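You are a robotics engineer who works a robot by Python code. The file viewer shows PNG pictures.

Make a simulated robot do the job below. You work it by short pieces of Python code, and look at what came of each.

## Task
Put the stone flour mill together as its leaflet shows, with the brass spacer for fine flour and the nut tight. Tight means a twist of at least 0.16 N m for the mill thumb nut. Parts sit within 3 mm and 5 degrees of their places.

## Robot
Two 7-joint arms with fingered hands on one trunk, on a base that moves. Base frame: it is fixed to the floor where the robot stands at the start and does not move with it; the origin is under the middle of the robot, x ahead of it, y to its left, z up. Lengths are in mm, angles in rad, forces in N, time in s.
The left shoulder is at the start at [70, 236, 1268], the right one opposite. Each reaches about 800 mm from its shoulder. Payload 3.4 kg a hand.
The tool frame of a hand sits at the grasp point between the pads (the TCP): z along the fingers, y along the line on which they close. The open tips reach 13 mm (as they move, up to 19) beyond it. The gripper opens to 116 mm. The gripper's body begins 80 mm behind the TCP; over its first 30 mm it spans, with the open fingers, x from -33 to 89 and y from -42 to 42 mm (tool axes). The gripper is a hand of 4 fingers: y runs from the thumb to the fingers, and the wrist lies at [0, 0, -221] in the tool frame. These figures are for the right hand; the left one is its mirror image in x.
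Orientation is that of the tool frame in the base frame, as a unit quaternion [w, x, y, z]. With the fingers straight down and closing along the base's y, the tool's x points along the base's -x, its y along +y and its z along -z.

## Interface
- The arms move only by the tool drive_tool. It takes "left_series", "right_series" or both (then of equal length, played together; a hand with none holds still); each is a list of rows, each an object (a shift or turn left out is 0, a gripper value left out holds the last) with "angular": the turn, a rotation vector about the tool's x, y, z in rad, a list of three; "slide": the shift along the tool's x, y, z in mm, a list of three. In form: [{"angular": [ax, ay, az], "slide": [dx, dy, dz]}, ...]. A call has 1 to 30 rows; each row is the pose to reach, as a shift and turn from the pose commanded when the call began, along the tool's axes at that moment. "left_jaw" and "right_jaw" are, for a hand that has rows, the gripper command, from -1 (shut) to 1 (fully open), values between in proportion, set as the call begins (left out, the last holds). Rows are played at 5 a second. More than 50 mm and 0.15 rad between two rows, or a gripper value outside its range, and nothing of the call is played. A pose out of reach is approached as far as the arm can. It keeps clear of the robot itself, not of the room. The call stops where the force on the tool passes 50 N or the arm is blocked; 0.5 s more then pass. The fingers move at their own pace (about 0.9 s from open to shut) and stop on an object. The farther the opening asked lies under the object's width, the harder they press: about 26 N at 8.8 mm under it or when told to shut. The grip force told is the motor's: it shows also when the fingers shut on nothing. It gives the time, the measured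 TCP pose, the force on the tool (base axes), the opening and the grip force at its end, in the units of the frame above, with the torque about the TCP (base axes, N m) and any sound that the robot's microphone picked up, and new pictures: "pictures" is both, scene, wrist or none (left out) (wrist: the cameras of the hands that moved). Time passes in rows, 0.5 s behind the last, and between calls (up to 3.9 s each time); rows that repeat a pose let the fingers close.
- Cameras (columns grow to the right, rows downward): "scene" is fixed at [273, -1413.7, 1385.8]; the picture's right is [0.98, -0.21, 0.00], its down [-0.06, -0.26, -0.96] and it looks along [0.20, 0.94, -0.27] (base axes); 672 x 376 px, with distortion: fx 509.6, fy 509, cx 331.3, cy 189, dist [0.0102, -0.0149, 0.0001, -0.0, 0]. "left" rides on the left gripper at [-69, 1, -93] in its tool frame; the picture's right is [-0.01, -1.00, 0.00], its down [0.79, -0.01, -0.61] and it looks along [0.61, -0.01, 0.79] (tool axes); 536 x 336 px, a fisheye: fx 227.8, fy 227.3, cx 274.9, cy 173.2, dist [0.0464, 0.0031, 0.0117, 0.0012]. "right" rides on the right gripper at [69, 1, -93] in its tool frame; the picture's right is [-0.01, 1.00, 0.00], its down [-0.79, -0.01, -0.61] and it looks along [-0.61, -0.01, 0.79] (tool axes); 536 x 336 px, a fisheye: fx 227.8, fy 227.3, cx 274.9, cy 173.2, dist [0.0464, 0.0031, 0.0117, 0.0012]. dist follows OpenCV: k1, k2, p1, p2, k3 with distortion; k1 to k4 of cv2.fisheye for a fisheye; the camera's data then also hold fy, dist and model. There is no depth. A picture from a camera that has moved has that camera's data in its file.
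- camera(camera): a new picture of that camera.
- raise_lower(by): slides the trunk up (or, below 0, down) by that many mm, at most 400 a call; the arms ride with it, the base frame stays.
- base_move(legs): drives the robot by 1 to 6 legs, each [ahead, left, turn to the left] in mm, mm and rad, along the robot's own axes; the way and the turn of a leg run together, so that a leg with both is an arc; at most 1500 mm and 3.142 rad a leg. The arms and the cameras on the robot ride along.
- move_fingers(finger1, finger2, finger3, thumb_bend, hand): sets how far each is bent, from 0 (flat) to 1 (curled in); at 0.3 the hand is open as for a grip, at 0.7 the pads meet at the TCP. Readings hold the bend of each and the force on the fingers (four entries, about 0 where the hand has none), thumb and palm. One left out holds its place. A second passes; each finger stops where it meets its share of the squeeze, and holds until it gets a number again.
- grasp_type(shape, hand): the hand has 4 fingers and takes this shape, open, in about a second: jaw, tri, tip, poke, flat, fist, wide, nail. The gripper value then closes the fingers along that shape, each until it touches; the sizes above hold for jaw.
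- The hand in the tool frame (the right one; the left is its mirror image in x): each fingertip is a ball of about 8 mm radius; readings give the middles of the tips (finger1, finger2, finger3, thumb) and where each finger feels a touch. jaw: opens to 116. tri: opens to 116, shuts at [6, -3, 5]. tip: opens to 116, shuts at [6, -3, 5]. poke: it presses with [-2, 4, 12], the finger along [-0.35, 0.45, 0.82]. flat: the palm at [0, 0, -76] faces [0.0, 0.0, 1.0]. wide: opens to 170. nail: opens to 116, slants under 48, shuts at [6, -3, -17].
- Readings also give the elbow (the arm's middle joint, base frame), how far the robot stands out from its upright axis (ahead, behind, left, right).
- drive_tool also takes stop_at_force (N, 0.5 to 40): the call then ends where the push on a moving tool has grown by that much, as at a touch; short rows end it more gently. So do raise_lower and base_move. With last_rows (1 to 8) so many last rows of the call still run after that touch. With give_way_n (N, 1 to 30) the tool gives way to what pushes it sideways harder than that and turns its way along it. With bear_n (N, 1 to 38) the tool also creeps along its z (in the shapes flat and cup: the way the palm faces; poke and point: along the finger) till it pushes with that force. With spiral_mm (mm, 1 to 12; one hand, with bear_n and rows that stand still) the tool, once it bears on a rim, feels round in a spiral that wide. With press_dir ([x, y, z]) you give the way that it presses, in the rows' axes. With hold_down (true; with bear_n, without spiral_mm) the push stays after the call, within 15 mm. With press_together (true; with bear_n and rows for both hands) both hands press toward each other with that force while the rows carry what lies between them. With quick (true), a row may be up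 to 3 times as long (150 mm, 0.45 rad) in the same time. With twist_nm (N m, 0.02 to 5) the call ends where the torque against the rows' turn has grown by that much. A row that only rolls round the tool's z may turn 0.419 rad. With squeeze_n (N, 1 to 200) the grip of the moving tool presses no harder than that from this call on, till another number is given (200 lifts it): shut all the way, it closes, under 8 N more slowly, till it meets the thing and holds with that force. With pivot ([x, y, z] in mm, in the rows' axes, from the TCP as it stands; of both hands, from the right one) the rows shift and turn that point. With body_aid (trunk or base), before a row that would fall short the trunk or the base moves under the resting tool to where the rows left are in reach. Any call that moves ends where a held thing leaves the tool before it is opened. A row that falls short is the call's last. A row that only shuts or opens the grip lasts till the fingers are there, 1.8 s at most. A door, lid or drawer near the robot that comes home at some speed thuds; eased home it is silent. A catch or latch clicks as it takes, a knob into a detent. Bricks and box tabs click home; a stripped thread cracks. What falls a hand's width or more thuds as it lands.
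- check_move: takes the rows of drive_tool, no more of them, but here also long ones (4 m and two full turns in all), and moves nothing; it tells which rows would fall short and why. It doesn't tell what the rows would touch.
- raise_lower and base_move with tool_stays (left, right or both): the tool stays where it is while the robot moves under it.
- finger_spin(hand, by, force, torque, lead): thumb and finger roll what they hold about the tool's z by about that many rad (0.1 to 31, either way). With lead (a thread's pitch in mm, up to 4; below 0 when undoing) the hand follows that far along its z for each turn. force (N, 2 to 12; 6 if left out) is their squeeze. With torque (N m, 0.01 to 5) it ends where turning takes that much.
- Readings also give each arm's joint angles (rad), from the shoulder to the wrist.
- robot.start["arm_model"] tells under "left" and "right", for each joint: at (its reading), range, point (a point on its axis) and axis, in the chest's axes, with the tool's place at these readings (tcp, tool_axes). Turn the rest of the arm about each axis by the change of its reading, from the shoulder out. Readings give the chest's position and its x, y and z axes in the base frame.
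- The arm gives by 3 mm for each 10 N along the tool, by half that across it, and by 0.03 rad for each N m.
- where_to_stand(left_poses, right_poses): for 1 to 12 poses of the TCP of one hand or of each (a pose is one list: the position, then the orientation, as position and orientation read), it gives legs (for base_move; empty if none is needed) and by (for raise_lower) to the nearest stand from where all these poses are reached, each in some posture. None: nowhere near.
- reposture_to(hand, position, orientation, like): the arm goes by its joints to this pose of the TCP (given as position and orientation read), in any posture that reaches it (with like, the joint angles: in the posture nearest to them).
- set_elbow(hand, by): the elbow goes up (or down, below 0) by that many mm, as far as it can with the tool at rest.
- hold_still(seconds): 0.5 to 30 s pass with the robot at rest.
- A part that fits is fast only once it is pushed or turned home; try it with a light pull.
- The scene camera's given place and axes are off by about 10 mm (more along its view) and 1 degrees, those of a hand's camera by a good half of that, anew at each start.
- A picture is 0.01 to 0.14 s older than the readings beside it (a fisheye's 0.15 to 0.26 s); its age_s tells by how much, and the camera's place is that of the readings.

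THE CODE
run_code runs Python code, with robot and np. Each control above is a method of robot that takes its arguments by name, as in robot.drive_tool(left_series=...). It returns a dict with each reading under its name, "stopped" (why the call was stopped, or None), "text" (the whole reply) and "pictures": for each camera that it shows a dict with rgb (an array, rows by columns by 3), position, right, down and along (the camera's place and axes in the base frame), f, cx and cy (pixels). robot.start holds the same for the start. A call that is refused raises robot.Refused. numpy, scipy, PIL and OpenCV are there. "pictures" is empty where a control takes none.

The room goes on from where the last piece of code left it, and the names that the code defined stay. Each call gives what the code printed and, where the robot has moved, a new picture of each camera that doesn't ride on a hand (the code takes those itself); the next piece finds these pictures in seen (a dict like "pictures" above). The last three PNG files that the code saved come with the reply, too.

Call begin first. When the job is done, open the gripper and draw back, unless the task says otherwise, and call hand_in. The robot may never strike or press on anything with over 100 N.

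Request:
begin()

```text
The code runs in /workdir/runs/start0.
t: 0.0
left_position: [395.1, 264.8, 1240.1]
left_orientation: [0.0, -0.001, 1.0, 0.0]
left_ft_force: [0.2, 0.8, -0.4]
left_torque: [0.03, 0.0, -0.01]
left_grip_width: 115.9
left_finger_force: 0.0
left_shape: jaw
left_bend: [0.3, 0.3, 0.3, 0.3]
left_finger forces: [0.0, 0.1, 0.1, 0.0, 0.1, 0.0]
left_fingertips: [[-18.3, 66.0, 4.7], [18.8, 65.6, 4.8], [18.6, -66.0, 5.0], [-19.1, -66.3, 5.0]]
left_joint angles: [-0.211, 2.307, 0.562, 1.932, -0.813, 1.531, -0.929]
left_elbow: [133.8, 428.8, 1454.5]
right_position: [547.6, -157.3, 1160.0]
right_orientation: [0.001, 0.0, 1.0, 0.0]
right_ft_force: [0.0, -0.1, 0.3]
right_torque: [-0.01, 0.02, 0.0]
right_grip_width: 116.0
right_finger_force: 0.1
right_shape: jaw
right_bend: [0.3, 0.3, 0.3, 0.3]
right_finger forces: [0.0, 0.0, 0.0, 0.0, 0.0, 0.1]
right_fingertips: [[19.7, 66.4, 4.8], [-18.9, 66.2, 5.0], [-19.7, -65.9, 4.7], [19.2, -65.7, 4.3]]
right_joint angles: [1.541, 0.485, -1.152, 1.309, -1.71, 1.953, 2.363]
right_elbow: [323.5, -342.5, 1274.7]
trunk travel left (down, up): [-775.0, 165.0]
robot x, y, heading: [-1.9, -1.6, 0.001]
stands out: [597.0, 263.0, 507.0, 416.0]
chest position: [2.2, 1.4, 1268.1]
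chest axes: [[1.0, 0.0, -0.0027], [0.0, 1.0, -0.0005], [0.0027, 0.0005, 1.0]]
at 0 s; pictures: scene
```

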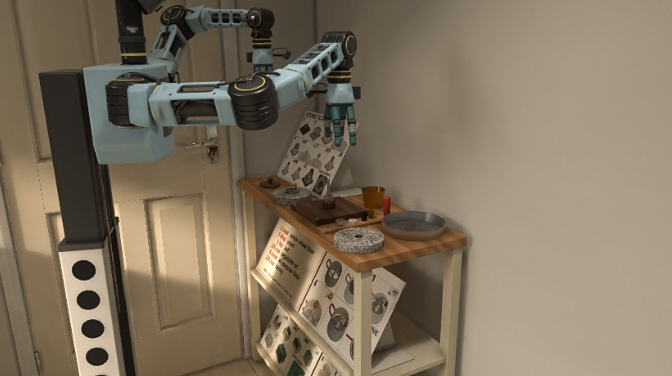

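```python
from PIL import Image
import cv2, json, time
print(robot.start.keys())
print(robot.start['arm_model'])
def save(p,name,s=2):
    im=Image.fromarray(p['rgb']); im=im.resize((im.width*s,im.height*s),Image.LANCZOS); im.save(name)
P={}
for c in ['scene','left','right']:
    r=robot.camera(camera=c)
    p=r['pictures'][c]; P[c]=p
    print({k:v for k,v in p.items() if k!='rgb'})
    save(p,c+'.png')
```

```text
dict_keys(['stopped', 'text', 't', 'left_position', 'left_orientation', 'left_ft_force', 'left_torque', 'left_grip_width', 'left_finger_force', 'left_shape', 'left_bend', 'left_finger forces', 'left_fingertips', 'left_joint angles', 'left_elbow', 'right_position', 'right_orientation', 'right_ft_force', 'right_torque', 'right_grip_width', 'right_finger_force', 'right_shape', 'right_bend', 'right_finger forces', 'right_fingertips', 'right_joint angles', 'right_elbow', 'trunk travel left (down, up)', 'robot x, y, heading', 'stands out', 'chest position', 'chest axes', 'pictures', 'arm_model'])
{'left': {'at': [-0.21188, 2.3075, 0.56182, 1.93243, -0.81332, 1.53065, -0.92921], 'range': [[-1.15192, 2.96706], [-0.40143, 2.56563], [-2.56563, 2.56563], [0.03491, 2.51327], [-2.86234, 2.86234], [-2.00713, 2.00713], [-3.00197, 3.00197]], 'point': [[66.5, 168.6, 0.4], [66.5, 235.5, 0.4], [78.0, 296.3, 54.3], [130.7, 427.8, 186.2], [221.6, 386.0, 202.5], [387.0, 262.9, 195.0], [387.3, 262.9, 140.0]], 'axis': [[0.0, -1.0, -0.0005], [0.9782, 0.0001, -0.2076], [-0.1395, -0.7404, -0.6575], [0.391, 0.5689, -0.7236], [-0.8016, 0.5968, 0.0361], [0.5973, 0.802, 0.0037], [-0.0054, -0.0005, 1.0]], 'slides': [False, False, False, False, False, False, False], 'tcp': [388.2, 263.0, -26.4], 'tool_axes': [[-1.0, -0.0014, -0.0054], [-0.0014, 1.0, 0.0005], [0.0054, 0.0005, -1.0]]}, 'right':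 {'at': [1.54165, 0.48468, -1.15174, 1.30987, -1.71007, 1.9525, 2.36405], 'range': [[-1.15192, 2.96706], [-0.40143, 2.56563], [-2.56563, 2.56563], [0.03491, 2.51327], [-2.86234, 2.86234], [-2.00713, 2.00713], [-3.00197, 3.00197]], 'point': [[66.5, -169.8, 0.2], [66.5, -236.7, 0.2], [139.1, -274.9, -1.8], [320.9, -340.9, 5.1], [405.3, -295.7, 38.0], [539.4, -159.3, 115.7], [539.7, -159.3, 60.7]], 'axis': [[0.0, -1.0, -0.0005], [-0.0264, 0.0005, -0.9997], [0.8845, -0.4659, -0.0236], [-0.1654, -0.3605, 0.918], [0.6496, 0.6605, 0.3764], [-0.7119, 0.7023, -0.0038], [0.0057, 0.0004, -1.0]], 'slides': [False, False, False, False, False, False, False], 'tcp': [540.6, -159.3, -105.7], 'tool_axes': [[-1.0, 0.001, -0.0057], [0.001, 1.0, 0.0004], [0.0057, 0.0004, -1.0]]}}
{'position': array([  273. , -1413.7,  1385.8]), 'right': array([ 0.9779, -0.2093,  0.    ]), 'down': array([-0.0566, -0.2643, -0.9628]), 'along': array([ 0.2015,  0.9415, -0.2703]), 'f': 509.6, 'cx': 331.3, 'cy': 189.0, 'fy': 509.0, 'dist': array([ 0.0102, -0.0149,  0.0001, -0.    ,  0.    ]), 'model': 'radial', 'age_s': 0.062}
{'position': array([ 463.6,  264.3, 1333.9]), 'right': array([ 9.300e-03, -9.999e-01, -5.000e-04]), 'down': array([-0.7947, -0.0077,  0.6069]), 'along': array([-0.6069, -0.0052, -0.7947]), 'f': 227.8, 'cx': 274.9, 'cy': 173.2, 'fy': 227.3, 'dist': array([0.0464, 0.0031, 0.0117, 0.0012]), 'model': 'fisheye', 'age_s': 0.188}
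{'position': array([ 476.8, -156.5, 1253.3]), 'right': array([ 9.700e-03,  9.999e-01, -6.000e-04]), 'down': array([ 0.795 , -0.0073,  0.6066]), 'along': array([ 0.6066, -0.0063, -0.7951]), 'f': 227.8, 'cx': 274.9, 'cy': 173.2, 'fy': 227.3, 'dist': array([0.0464, 0.0031, 0.0117, 0.0012]), 'model': 'fisheye', 'age_s': 0.229}
at 0 s; pictures: scene.png, left.png, right.png
```

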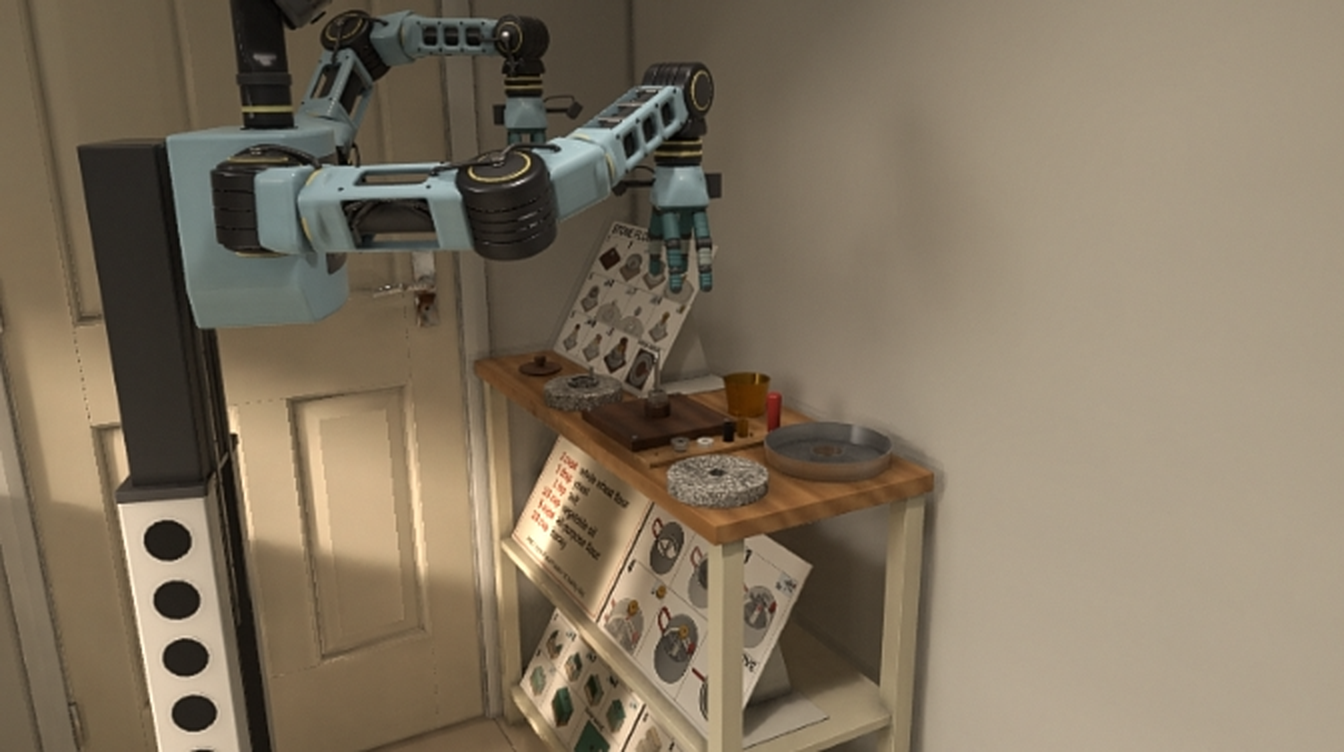

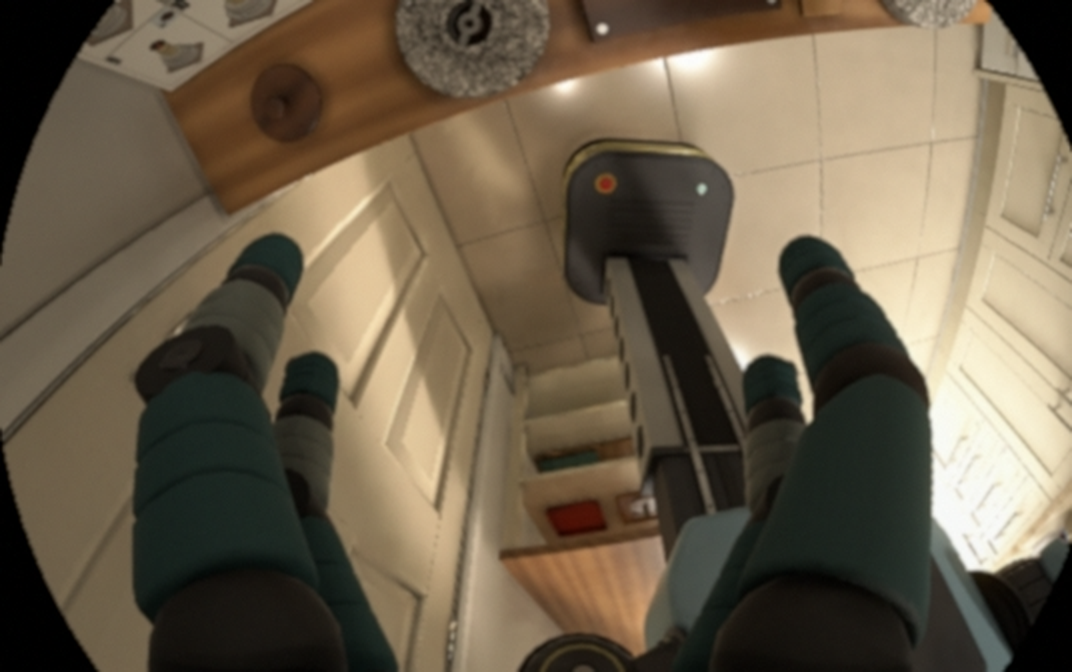

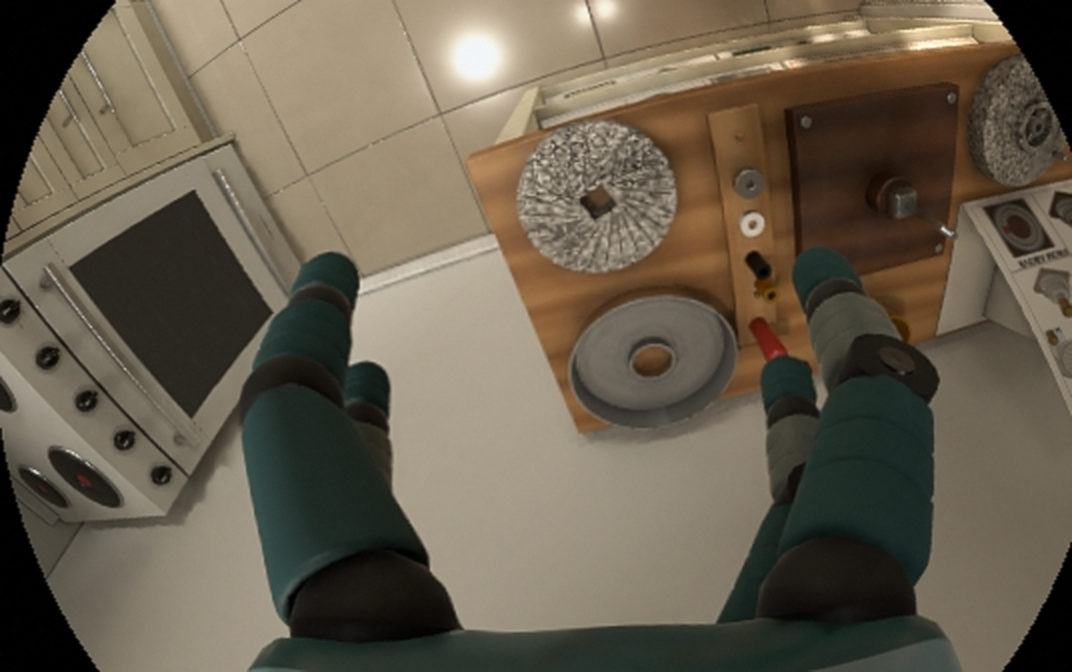

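```python
from scipy.spatial.transform import Rotation as Rot
def Kof(p): return np.array([[p['f'],0,p['cx']],[0,p.get('fy',p['f']),p['cy']],[0,0,1.]])
def Rof(p): return np.stack([p['right'],p['down'],p['along']],1)
def ray(p,uv):
    uv=np.array(uv,float).reshape(-1,1,2)
    if p['model']=='fisheye': n=cv2.fisheye.undistortPoints(uv,Kof(p),np.array(p['dist'],float).reshape(4,1))
    else: n=cv2.undistortPoints(uv,Kof(p),np.array(p['dist'],float))
    n=n.reshape(-1,2); d=np.c_[n,np.ones(len(n))]@Rof(p).T
    d/=np.linalg.norm(d,axis=1)[:,None]
    return d[0] if len(d)==1 else d
def proj(p,X):
    X=np.array(X,float).reshape(-1,3); c=(X-p['position'])@Rof(p)
    if p['model']=='fisheye':
        r=np.hypot(c[:,0],c[:,1]); th=np.arctan2(r,c[:,2]); k=p['dist']
        td=th*(1+k[0]*th**2+k[1]*th**4+k[2]*th**6+k[3]*th**8)
        s=td/np.maximum(r,1e-9)
        uv=np.c_[p['f']*c[:,0]*s+p['cx'],p['fy']*c[:,1]*s+p['cy']]
    else:
        uv=cv2.projectPoints(c,np.zeros(3),np.zeros(3),Kof(p),np.array(p['dist'],float))[0].reshape(-1,2)
    return uv[0] if len(uv)==1 else uv
def onz(p,uv,z):
    d=ray(p,uv); o=p['position']
    if d.ndim==1: return o+d*(z-o[2])/d[2]
    return o+d*((z-o[2])/d[:,2])[:,None]
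def tri(obs):
    A=np.zeros((3,3));b=np.zeros(3)
    for p,uv in obs:
        d=ray(p,uv);M=np.eye(3)-np.outer(d,d);A+=M;b+=M@p['position']
    X=np.linalg.solve(A,b)
    return X,[float(np.round(np.linalg.norm(proj(p,X)-uv),1)) for p,uv in obs]
np.set_printoptions(precision=1,suppress=True)
S=P['scene'];R_=P['right'];L_=P['left']
h=lambda *a:np.array(a)/2
print('corner near',tri([(S,h(720,530)),(R_,h(468,158))]))
print('corner far',tri([(S,h(933,474)),(R_,h(580,432))]))
print('bedstone',tri([(S,h(717,472)),(R_,h(597,201))]))
print('spindle top',tri([(S,h(659,354)),(R_,h(951,233))]))
print('lid knob',tri([(S,h(540,358)),(L_,h(275,107))]))
print('runner',tri([(S,h(584,382)),(L_,h(468,22)),(R_,h(1040,128))]))
print('left corner',tri([(S,h(475,360)),(L_,h(228,212))]))
```

```text
corner near (array([ 589.4, -235.1,  835.4]), [4.7, 6.5])
corner far (array([ 951.9, -120. ,  837.9]), [2.6, 2.7])
bedstone (array([ 619.4, -117.7,  869.5]), [3.3, 5.2])
spindle top (array([592.6, 172.1, 970.2]), [4.2, 8.2])
lid knob (array([434.7, 544.1, 881.3]), [2.5, 4.6])
runner (array([488.5, 337. , 888.8]), [4.3, 1.9, 6.0])
left corner (array([313.8, 662.5, 855. ]), [1.8, 3.0])
at 0 s; pictures: none, as the robot has not moved
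```

```python
print('leaf BL',tri([(S,h(553,350)),(L_,h(168,93))]))
print('leaf BR',tri([(S,h(647,396)),(R_,h(962,203))]))
ST={'r':robot.start}
def upd(r):
    if 'left_position' in r: ST['r']=r
    return r
def q2R(q): return Rot.from_quat([q[1],q[2],q[3],q[0]]).as_matrix()
def R2q(R):
    q=Rot.from_matrix(R).as_quat(); return [float(q[3]),float(q[0]),float(q[1]),float(q[2])]
def pose(hd):
    r=ST['r']; return np.array(r[hd+'_position'],float),q2R(r[hd+'_orientation'])
def Rdown(yaw):
    # yaw=0: tool x=-X, y=+Y, z=-Z
    return Rot.from_euler('z',yaw).as_matrix()@np.diag([-1.,1,-1])
def rows_to(hd,wps,step=30,astep=0.12,start=None):
    p0,R0=start if start is not None else pose(hd); rows=[]; pa,Ra=p0,R0
    for pb,Rb in wps:
        pb=np.array(pb,float); Rb=Ra if Rb is None else Rb
        rv=Rot.from_matrix(Ra.T@Rb).as_rotvec()
        n=int(max(1,np.ceil(np.linalg.norm(pb-pa)/step),np.ceil(np.linalg.norm(rv)/astep)))
        for i in range(1,n+1):
            p=pa+(pb-pa)*i/n; R=Ra@Rot.from_rotvec(rv*i/n).as_matrix()
            rows.append({'slide':[float(x) for x in R0.T@(p-p0)],'angular':[float(x) for x in Rot.from_matrix(R0.T@R).as_rotvec()]})
        pa,Ra=pb,Rb
    return rows
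def show(r,hd):
    p,R=pose(hd)
    print(hd,'t',r['t'],'stop:',r['stopped'],'pos',p,'z',np.round(R[:,2],3).tolist(),'yaw',round(float(np.degrees(np.arctan2(-R[0,1],R[1,1]))),1),'F',r[hd+'_ft_force'],'T',r[hd+'_torque'],'w',r[hd+'_grip_width'],'ff',r[hd+'_finger_force'],'J',r[hd+'_joint angles'])
    for l in r['text'].split('\n'):
        k=l.split(':')[0]
        if not (k.startswith('left_') or k.startswith('right_') or k in('t','trunk travel left (down, up)','robot x, y, heading','stands out','chest position','chest axes') or l.startswith('at ')): print('   >',l)
def chk(hd,wps,**k):
    r=robot.check_move(**{hd+'_series':rows_to(hd,wps,step=1e9,astep=1.5)}); print(r['text']); return r
def cam(c):
    r=robot.camera(camera=c); return r['pictures'][c]
print(robot.camera(camera='left')['text'])
```

```text
leaf BL (array([475.7, 705.2, 855.5]), [2.6, 4.7])
leaf BR (array([594.5, 292.1, 864.4]), [4.2, 6.7])
taken
at 0 s; pictures: none, as the robot has not moved
```

```python
a0=np.radians(17.0); N=np.array([np.cos(a0),np.sin(a0),0]); T=np.array([-np.sin(a0),np.cos(a0),0])
def uv_(X): return np.array([X@N,X@T,X[2]])
for q in [(412,135),(458,243),(497,335)]: print('door',uv_(onz(L_,h(*q),0)))
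for q in [(360,293),(495,247)]: print('wall',uv_(onz(R_,h(*q),0)))
for q in [(575,160),(640,143),(720,170),(733,200),(705,290),(590,302),(565,270)]: print('base',(onz(L_,h(*q),200)))
for q in [(530,90),(700,50),(860,15)]: print('shelf',uv_(onz(R_,h(*q),450)))
print(uv_(np.array([273,-1413.7,1385])))
```

```text
door [401.2 571.3   0. ]
door [ 29.  570.7   0. ]
door [-351.8  575.7    0. ]
wall [  916.2 -1115.      0. ]
wall [ 912.2 -621.7    0. ]
base [180.7 199.8 200. ]
base [230.9  40.8 200. ]
base [ 176.2 -177.2  200. ]
base [  96.7 -229.   200. ]
base [-187.2 -200.9  200. ]
base [-237.3  140.7  200. ]
base [-132.5  216.9  200. ]
shelf [ 473.8 -344.1  450. ]
shelf [481.3 -52.1 450. ]
shelf [463.9 259.5 450. ]
[ -152.3 -1431.7  1385. ]
at 0 s; pictures: none, as the robot has not moved
```

```python
def onplane(p,uv,n,d):
    r=ray(p,uv);o=p['position'];return o+r*(d-o@n)/(r@n)
print(uv_(onplane(S,h(612,221),T,535)),uv_(onplane(S,h(716,250),T,106)))
tg=130*N-60*T
r=upd(robot.base_move(legs=[[float(tg[0]+1.9),float(tg[1]+1.6),float(a0)]]))
print(r['text'])
for c in ['left','right']:
    P[c]=cam(c); save(P[c],c+'.png')
```

```text
[ 817.7  535.  1120.1] [ 812.   106.  1114.4]
t: 2.4
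left_position: [448.0, 372.7, 1239.6]
left_orientation: [0.0, -0.15, 0.989, 0.0]
left_ft_force: [0.1, 0.0, 1.2]
left_torque: [-0.01, 0.07, 0.02]
left_grip_width: 115.9
left_finger_force: 0.0
left_shape: jaw
left_bend: [0.3, 0.3, 0.3, 0.3]
left_finger forces: [0.1, 0.0, 0.1, 0.0, 0.0, 0.0]
left_fingertips: [[-18.3, 66.0, 4.7], [18.8, 65.6, 4.8], [18.6, -66.0, 5.0], [-19.1, -66.3, 5.0]]
left_joint angles: [-0.211, 2.307, 0.562, 1.932, -0.813, 1.531, -0.93]
left_elbow: [152.0, 452.3, 1454.3]
right_position: [718.4, 15.1, 1160.9]
right_orientation: [0.0, -0.149, 0.989, 0.0]
right_ft_force: [-0.2, -0.5, 0.6]
right_torque: [-0.04, 0.03, 0.03]
right_grip_width: 116.0
right_finger_force: 0.0
right_shape: jaw
right_bend: [0.3, 0.3, 0.3, 0.3]
right_finger forces: [0.0, 0.1, 0.0, 0.0, 0.1, 0.1]
right_fingertips: [[19.7, 66.4, 4.8], [-18.9, 66.2, 5.0], [-19.7, -65.9, 4.7], [19.2, -65.7, 4.3]]
right_joint angles: [1.543, 0.483, -1.152, 1.309, -1.71, 1.953, 2.363]
right_elbow: [561.4, -224.4, 1271.3]
trunk travel left (down, up): [-775.0, 165.0]
robot x, y, heading: [147.9, 4.6, 0.302]
stands out: [596.0, 263.0, 507.0, 416.0]
chest position: [152.8, 6.4, 1268.4]
chest axes: [[0.9554, 0.2952, -0.0018], [-0.2952, 0.9554, -0.0004], [0.0016, 0.0009, 1.0]]
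at 2 s; pictures: scene, left.png, right.png
```

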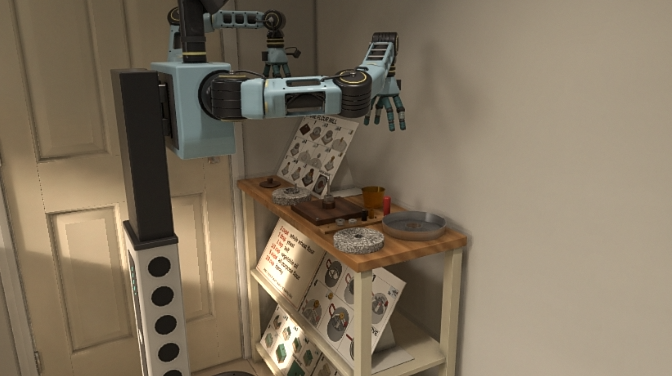

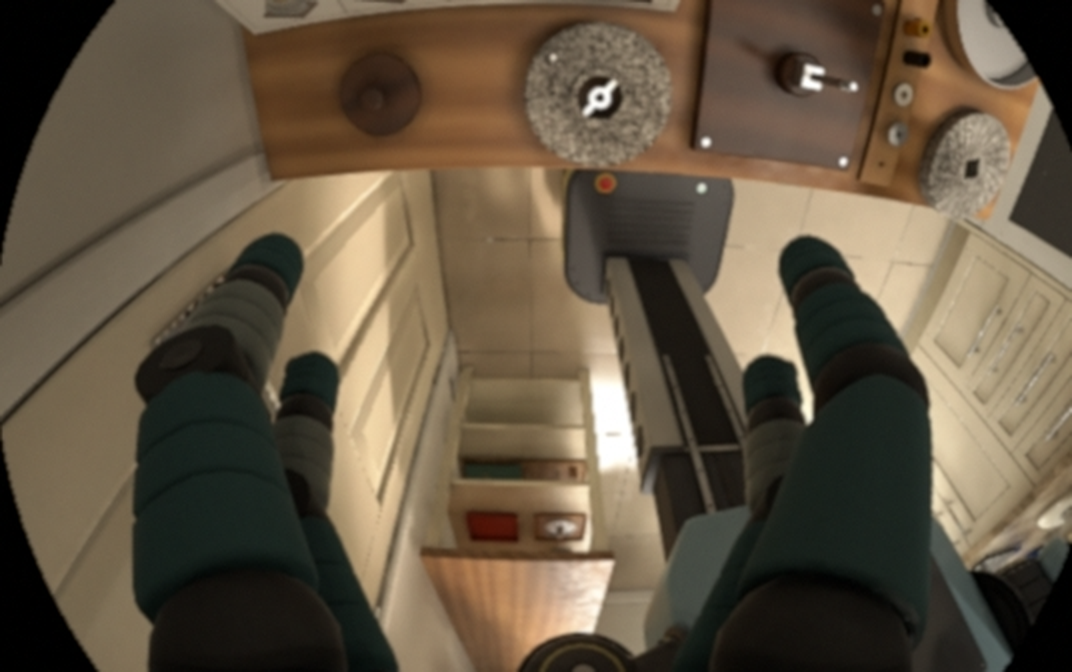

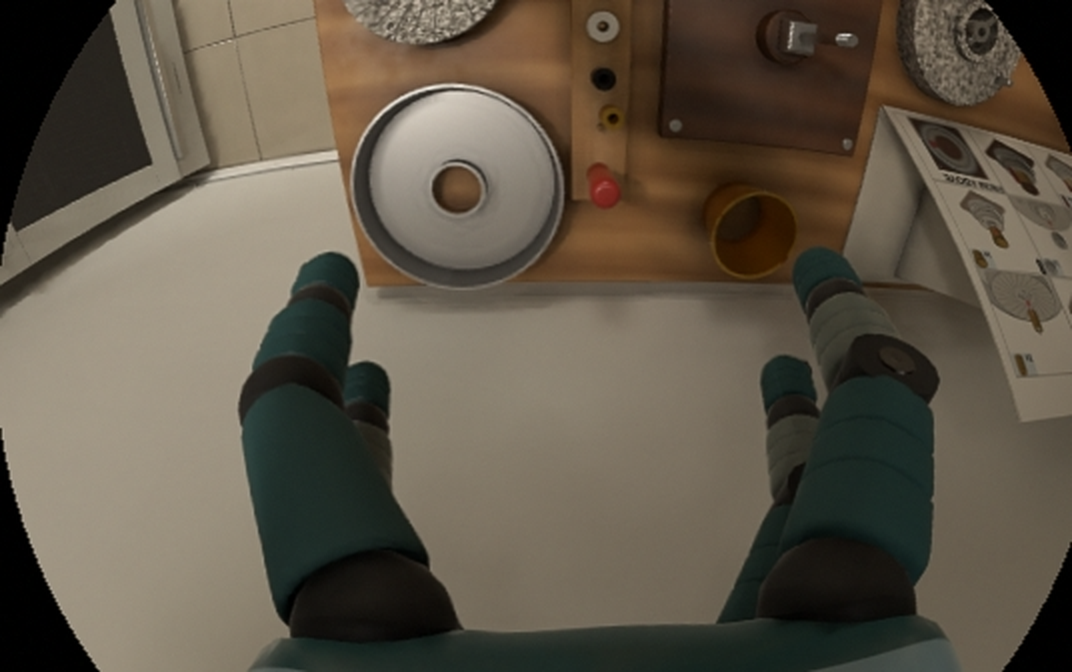

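```python
W=Rot.from_euler('z',a0).as_matrix()  # table->base
def pose(hd):
    r=ST['r']; return W.T@np.array(r[hd+'_position'],float),W.T@q2R(r[hd+'_orientation'])
def conv(p):
    q=dict(p)
    for k in('position','right','down','along'): q[k]=W.T@np.array(p[k],float)
    return q
PICS=[]
def cam(c,name=None,s=2):
    r=robot.camera(camera=c); p=conv(r['pictures'][c]); p['cam']=c
    if c!='scene': p['tool']=pose(c)
    p['id']=len(PICS); PICS.append(p)
    if name: save(p,name+'.png',s); print('pic',p['id'],c,p['position'])
    return p
def show(r,hd):
    p,R=pose(hd)
    print(hd,'t',r['t'],'stop:',r['stopped'],'pos',p,'z',np.round(R[:,2],3).tolist(),'yaw',round(float(np.degrees(np.arctan2(-R[0,1],R[1,1]))),1),'F',W.T@np.array(r[hd+'_ft_force']),'T',np.round(W.T@np.array(r[hd+'_torque']),2).tolist(),'w',r[hd+'_grip_width'],'ff',r[hd+'_finger_force'],'J',np.round(r[hd+'_joint angles'],2).tolist())
    for l in r['text'].split('\n'):
        k=l.split(':')[0]
        if not (k.startswith('left_') or k.startswith('right_') or k in('t','trunk travel left (down, up)','robot x, y, heading','stands out','chest position','chest axes') or l.startswith('at ')): print('   >',l)
def Rd(yaw,pitch=0):
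    # yaw deg about Z; then pitch deg: fingers swung toward +u
    return Rot.from_euler('y',-pitch,degrees=True).as_matrix()@Rdown(np.radians(yaw))
def go(hd,wps,jaw=None,step=30,astep=0.12,hold=0,quiet=False,**k):
    if not isinstance(wps,list): wps=[wps]
    rows=rows_to(hd,wps,step,astep)
    rows+= [rows[-1]]*hold
    if len(rows)>30: raise Exception('too many rows %d'%len(rows))
    a={hd+'_series':rows}
    if jaw is not None: a[hd+'_jaw']=jaw
    r=upd(robot.drive_tool(**a,**k))
    if not quiet: show(r,hd)
    return r
cam('left');cam('right');cam('scene')
print(pose('left')[0],pose('right')[0])
p,R=pose('left')
chk('left',[(p,Rd(90)),(p,Rd(180)),([570,300,1150],Rd(180,35))])
```

```text
[ 537.4  225.4 1239.6] [ 691.4 -195.6 1160.9]
every row is in reach
left fingertips at the last pose, as now bent (base frame): [[465.0, 387.0, 1136.0], [495.0, 396.0, 1157.0], [456.0, 523.0, 1157.0], [426.0, 514.0, 1136.0]]
at 2 s; pictures: scene
```

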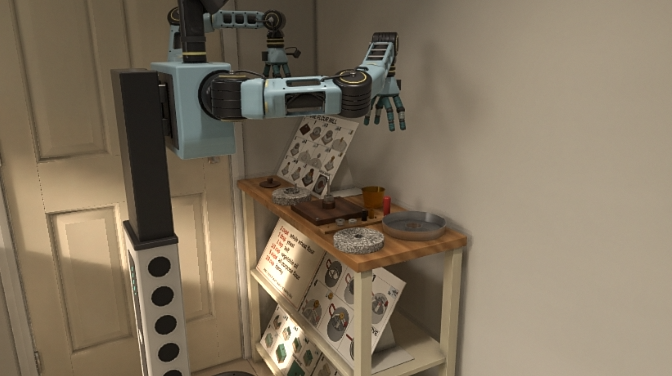

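```python
def elb(hd): return W.T@np.array(ST['r'][hd+'_elbow'])
p,R=pose('left')
go('left',[(p,Rd(90)),(p,Rd(180))],astep=0.13); print(elb('left'))
go('left',[([590,280,1150],Rd(180,35))]); print(elb('left'),ST['r']['stands out'])
a=cam('left','l1')
```

```text
left t 8.8 stop: None pos [ 537.3  225.7 1239.9] z [-0.005, -0.005, -1.0] yaw -180.0 F [-0.4 -0.5 -0.6] T [-0.03, -0.03, 0.03] w 115.9 ff 0.0 J [-0.16, 2.36, 0.49, 1.93, -0.76, 1.49, 2.17]
   > left joints allow a turn about the tool's z of: [5.411, -0.873]
[ 272.3  381.9 1466.3]
left t 10.7 stop: None pos [ 590.9  280.9 1151.3] z [0.579, 0.004, -0.815] yaw 180.0 F [ 0.1 -0.1 -0.1] T [-0.01, 0.03, -0.01] w 115.9 ff 0.0 J [0.29, 1.98, -0.16, 2.39, -1.66, 0.95, 2.44]
   > left joints allow a turn about the tool's z of: [5.411, -0.524]
[ 209.5  451.5 1376.5] [597.0, 263.0, 566.0, 415.0]
pic 3 left [ 480.9  281.  1188.3]
at 11 s; pictures: scene, l1.png
```

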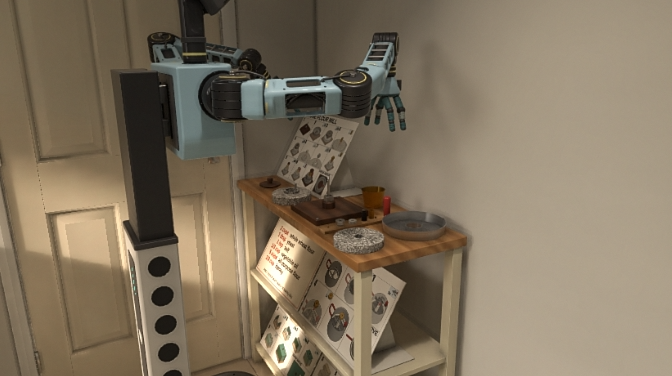

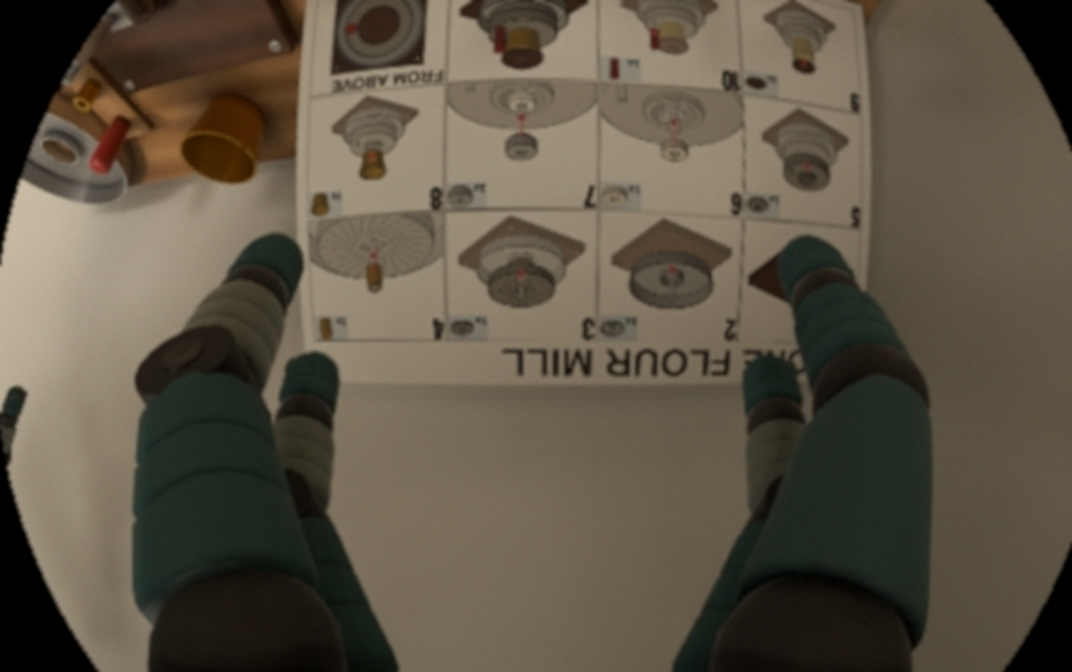

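```python
def rect(p,o,ex,ey,w,hh,s,name=None,gain=1.0):
    xs,ys=np.meshgrid(np.arange(int(w*s))/s,np.arange(int(hh*s))/s)
    X=np.array(o,float)+xs.reshape(-1,1)*np.array(ex,float)+ys.reshape(-1,1)*np.array(ey,float)
    m=proj(p,X).astype(np.float32).reshape(xs.shape+(2,))
    im=cv2.remap(p['rgb'],m[...,0],m[...,1],cv2.INTER_CUBIC)
    im=np.clip(im.astype(float)*gain,0,255).astype(np.uint8)
    if name: Image.fromarray(im).save(name+'.png')
    return im
LD=np.array([-0.524,0,-0.852])
go('left',[([690,300,1070],Rd(180,30))]); print(elb('left'),ST['r']['stands out'])
a=cam('left','l1')
im=rect(a,[820,545,1125],[0,-1,0],LD,450,330,3,'leaf',1.5)
```

```text
left t 12.3 stop: None pos [ 691.3  298.2 1067.7] z [0.501, 0.004, -0.866] yaw -179.8 F [-0.3 -0.3  0.3] T [-0.02, -0.01, -0.03] w 115.9 ff 0.1 J [-0.6, 2.16, 0.35, 1.93, -1.62, 0.7, 2.39]
   > left joints allow a turn about the tool's z of: [5.236, -0.524]
[ 326.   421.4 1384.1] [597.0, 263.0, 536.0, 415.0]
pic 4 left [ 585.8  297.9 1114.6]
at 12 s; pictures: scene, l1.png, leaf.png
```

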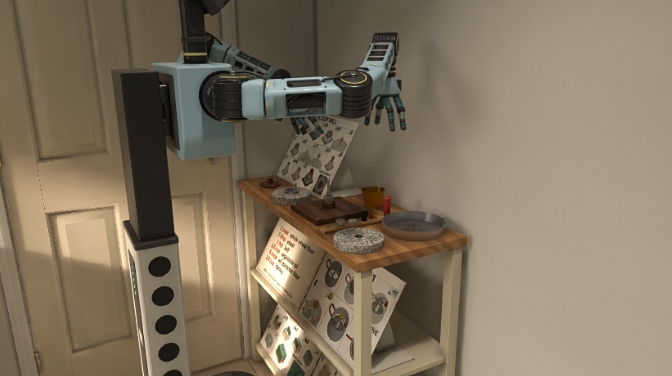

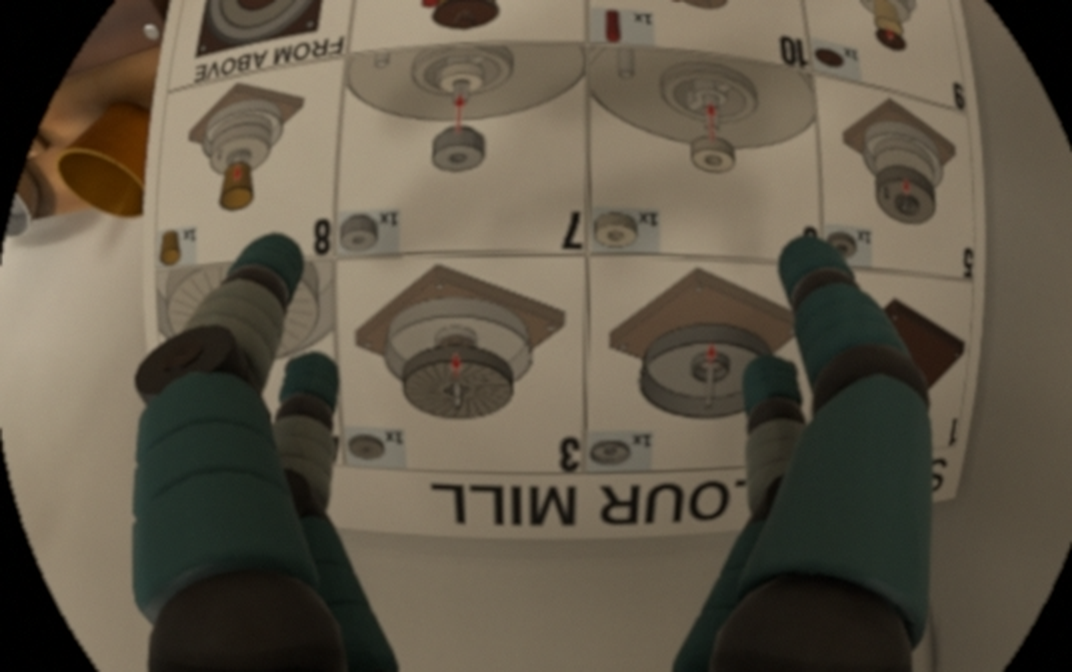

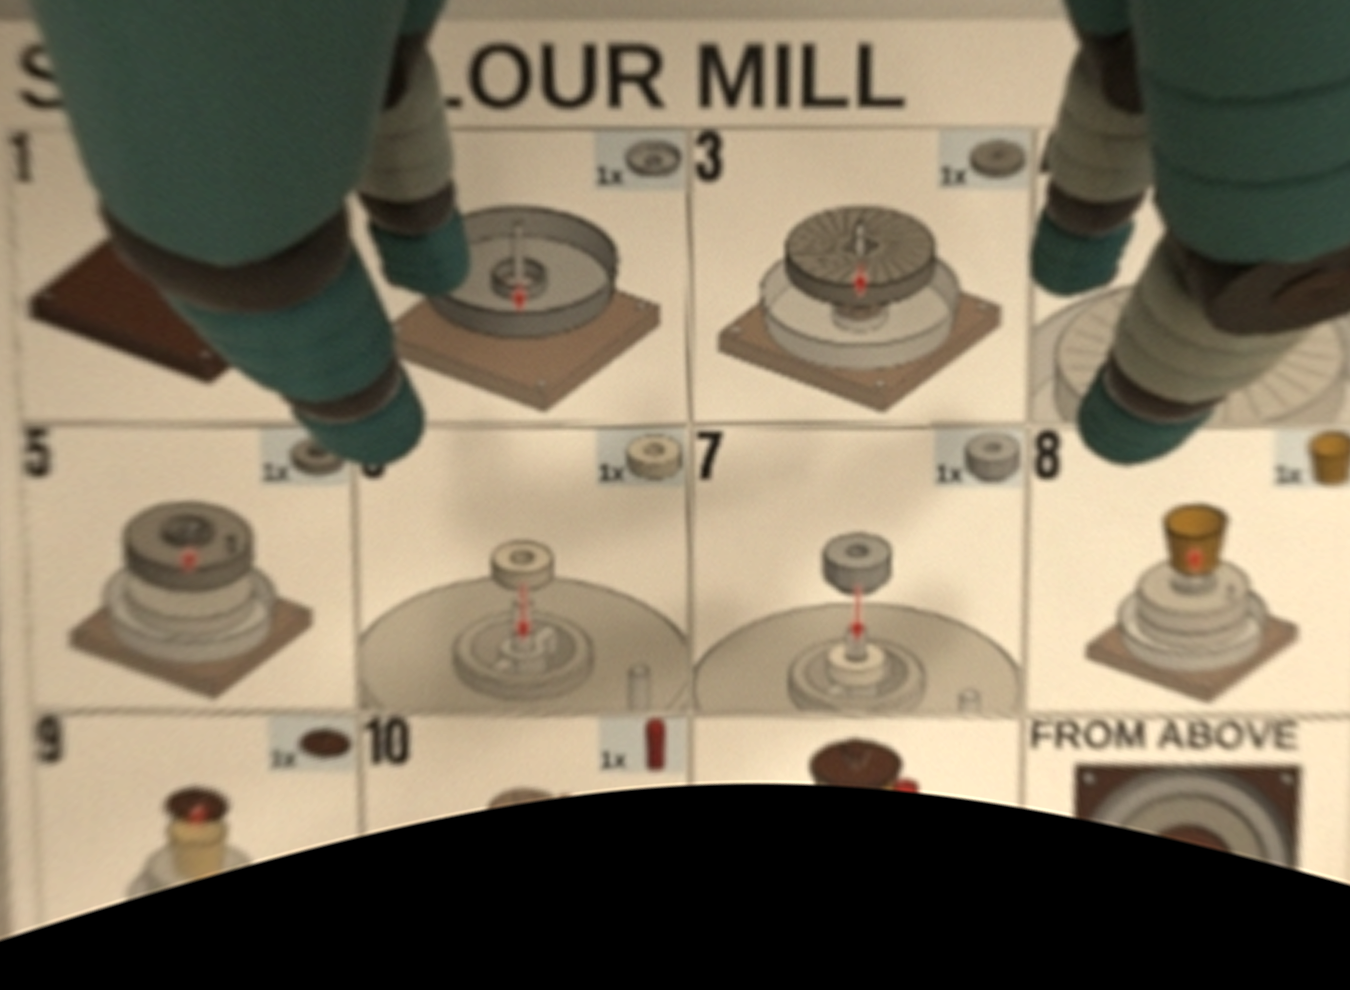

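```python
go('left',[([630,270,990],Rd(180,15))]); print(elb('left'),ST['r']['stands out'])
a=cam('left')
im=rect(a,np.array([820,545,1125])+LD*130,[0,-1,0],LD,460,200,3,'leaf_a',1.5)
go('left',[([665,180,1010],Rd(180,15))]); print(elb('left'),ST['r']['stands out'])
a=cam('left')
im=rect(a,np.array([820,345,1125])+LD*130,[0,-1,0],LD,260,200,5,'leaf_b',1.5)
go('left',[([735,165,1120],Rd(180,25))]); print(elb('left'),ST['r']['stands out'])
a=cam('left')
im=rect(a,np.array([820,345,1125]),[0,-1,0],LD,260,200,5,'leaf_c',1.5)
```

```text
left t 13.7 stop: None pos [626.6 273.  992.5] z [0.254, -0.002, -0.967] yaw 179.9 F [0.3 0.2 0.3] T [-0.02, 0.02, -0.02] w 115.9 ff 0.0 J [-0.74, 2.23, 0.34, 1.98, -1.51, 0.75, 2.4]
   > left joints allow a turn about the tool's z of: [5.411, -0.698]
[ 351.5  407.1 1378.4] [597.0, 263.0, 524.0, 415.0]
left t 15.2 stop: None pos [ 666.4  178.1 1010.8] z [0.261, -0.001, -0.965] yaw -179.9 F [-0.3  0.2  0.5] T [0.01, 0.04, 0.02] w 115.9 ff 0.0 J [-0.92, 2.5, 0.61, 1.86, -1.42, 0.81, 2.57]
   > left joints allow a turn about the tool's z of: [5.585, -0.349]
[ 413.6  347.7 1387.3] [597.0, 263.0, 464.0, 416.0]
left t 16.7 stop: None pos [ 734.   165.1 1117.5] z [0.421, 0.004, -0.907] yaw -180.0 F [ 0.1 -0.   0.6] T [0.01, 0.01, 0.0] w 115.9 ff 0.0 J [-0.87, 2.51, 0.79, 1.68, -1.39, 0.94, 2.48]
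   > left joints allow a turn about the tool's z of: [5.411, -0.524]
[ 403.6  341.3 1406.6] [621.0, 263.0, 459.0, 416.0]
at 17 s; pictures: scene, leaf_a.png, leaf_b.png, leaf_c.png
```

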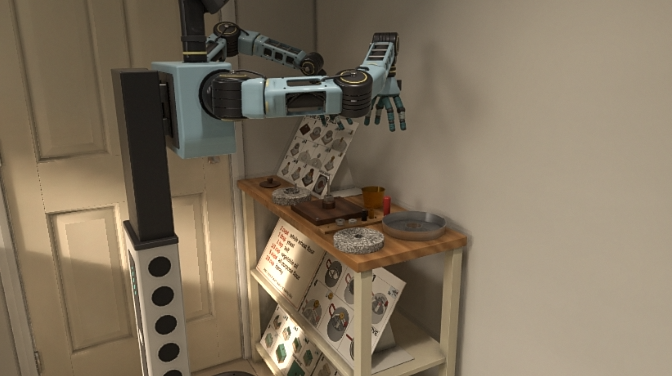

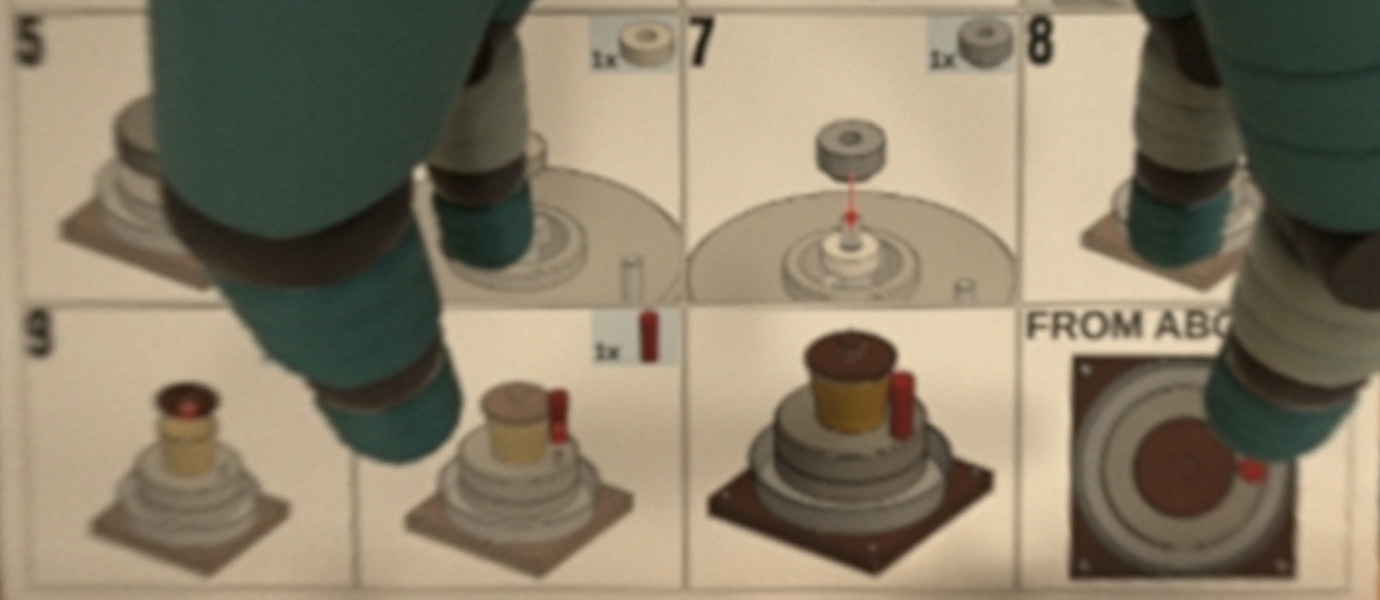

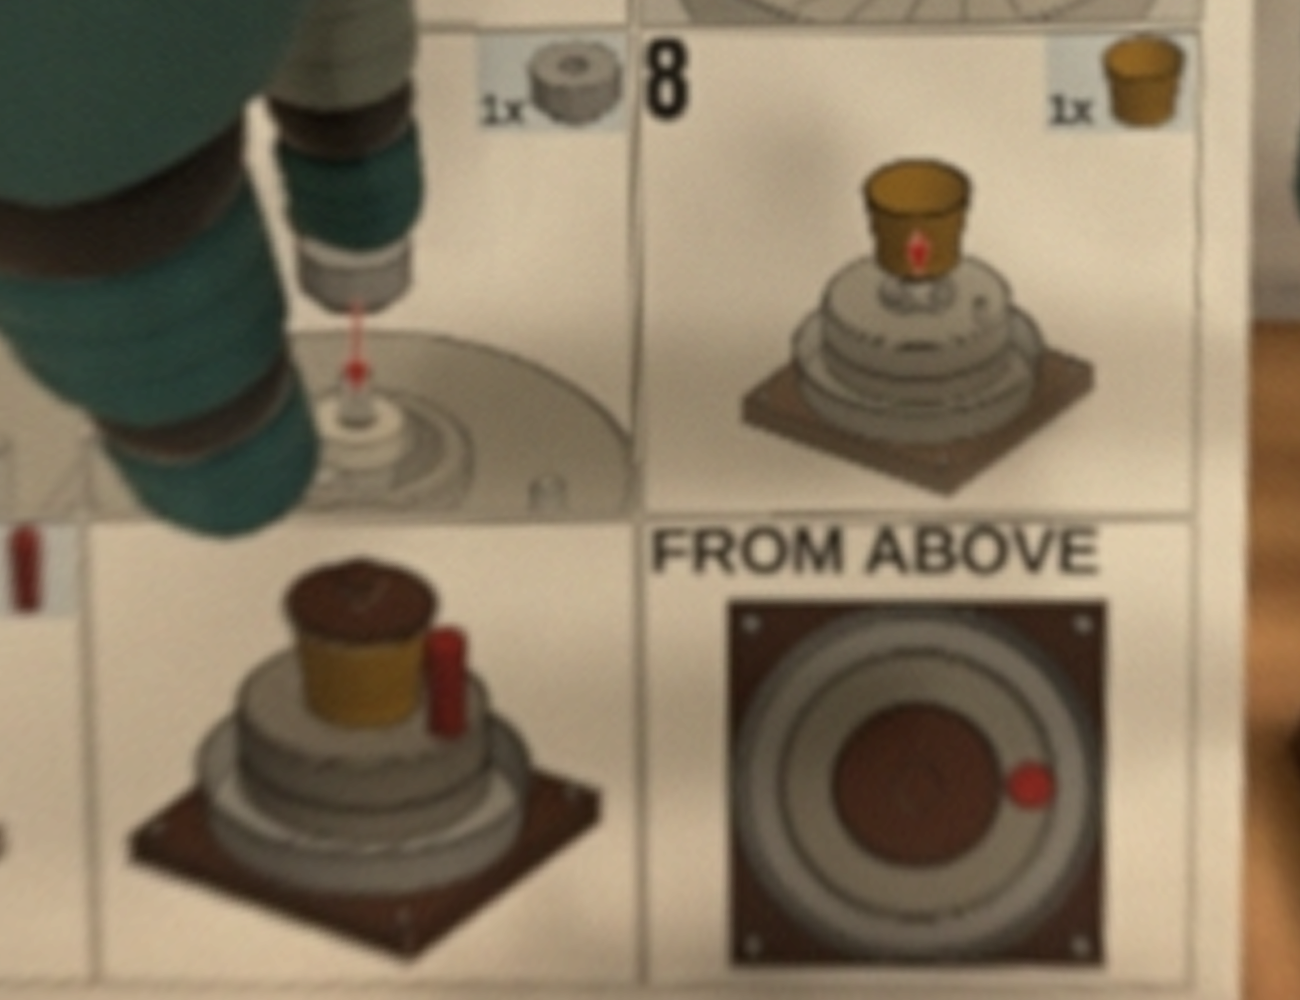

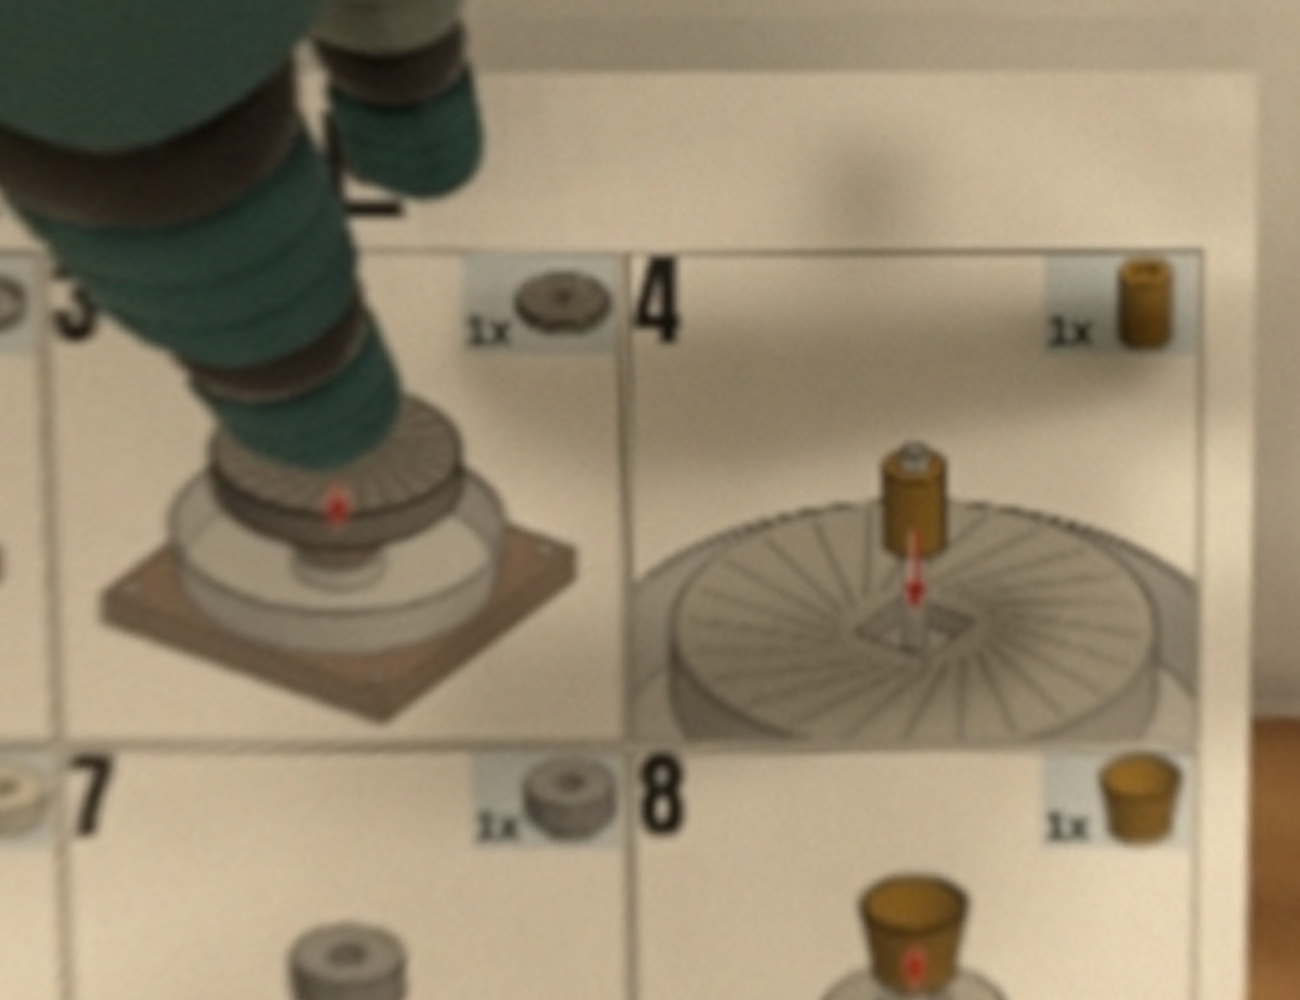

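```python
go('left',[([640,230,1190],Rd(180,10)),([560,250,1210],Rd(180,0))]); print(elb('left'),ST['r']['stands out'])
RV=[]
go('right',[([620,-280,1030],Rd(0))]); RV.append(cam('right','v1'))
go('right',[([540,-280,1030],Rd(0))]); RV.append(cam('right'))
go('right',[([560,-140,1030],Rd(0))]); RV.append(cam('right','v2'))
go('right',[([640,-150,1030],Rd(40))]); RV.append(cam('right'))
go('right',[([650,-170,1030],Rd(90))]); RV.append(cam('right','v3'))
```

```text
left t 18.9 stop: None pos [ 561.2  251.7 1209.8] z [0.007, -0.005, -1.0] yaw 179.9 F [-1.1 -0.1 -0.2] T [-0.06, 0.02, -0.01] w 115.9 ff 0.0 J [-0.47, 2.12, 0.79, 1.89, -1.03, 1.62, 2.24]
   > left joints allow a turn about the tool's z of: [5.236, -1.047]
[ 303.2  422.  1402.3] [598.0, 263.0, 535.0, 415.0]
right t 21.4 stop: None pos [ 618.  -281.3 1028.6] z [0.0, 0.0, -1.0] yaw 0.1 F [0.2 0.1 0.6] T [-0.02, -0.01, -0.01] w 116.0 ff 0.1 J [1.32, 0.97, -1.32, 1.82, -1.7, 1.64, 2.4]
   > right joints allow a turn about the tool's z of: [0.524, -5.411]
pic 8 right [ 549.1 -280.4 1122.1]
right t 22.5 stop: None pos [ 542.1 -274.8 1029.4] z [0.002, -0.0, -1.0] yaw 0.1 F [0. 1. 0.] T [-0.02, -0.02, 0.01] w 116.0 ff 0.0 J [1.26, 1.16, -1.3, 2.17, -1.68, 1.63, 2.56]
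   > right joints allow a turn about the tool's z of: [0.349, -5.585]
right t 24.3 stop: None pos [ 560.3 -141.2 1031.7] z [-0.002, 0.002, -1.0] yaw -0.4 F [-0.2  0.3 -0.5] T [0.02, -0.01, 0.01] w 116.0 ff 0.1 J [1.35, 0.68, -1.37, 1.98, -1.7, 1.69, 2.86]
   > right joints allow a turn about the tool's z of: [0.175, -5.76]
pic 10 right [ 490.5 -140.4 1125.3]
right t 26.0 stop: None pos [ 639.7 -153.2 1030.1] z [0.0, 0.0, -1.0] yaw 40.1 F [ 0.1  0.7 -0.1] T [-0.01, 0.01, 0.01] w 116.0 ff 0.1 J [1.4, 0.58, -1.4, 1.63, -1.71, 1.66, 1.91]
   > right joints allow a turn about the tool's z of: [1.047, -4.887]
right t 28.1 stop: None pos [ 650.  -168.1 1030.1] z [0.004, -0.002, -1.0] yaw 90.1 F [ 0.1 -0.1  0.1] T [0.02, -0.01, 0.03] w 116.0 ff 0.1 J [1.42, 0.61, -1.42, 1.61, -1.7, 1.64, 0.99]
   > right joints allow a turn about the tool's z of: [1.92, -3.84]
pic 12 right [ 648.1 -237.5 1122.7]
at 28 s; pictures: scene, v1.png, v2.png, v3.png
```

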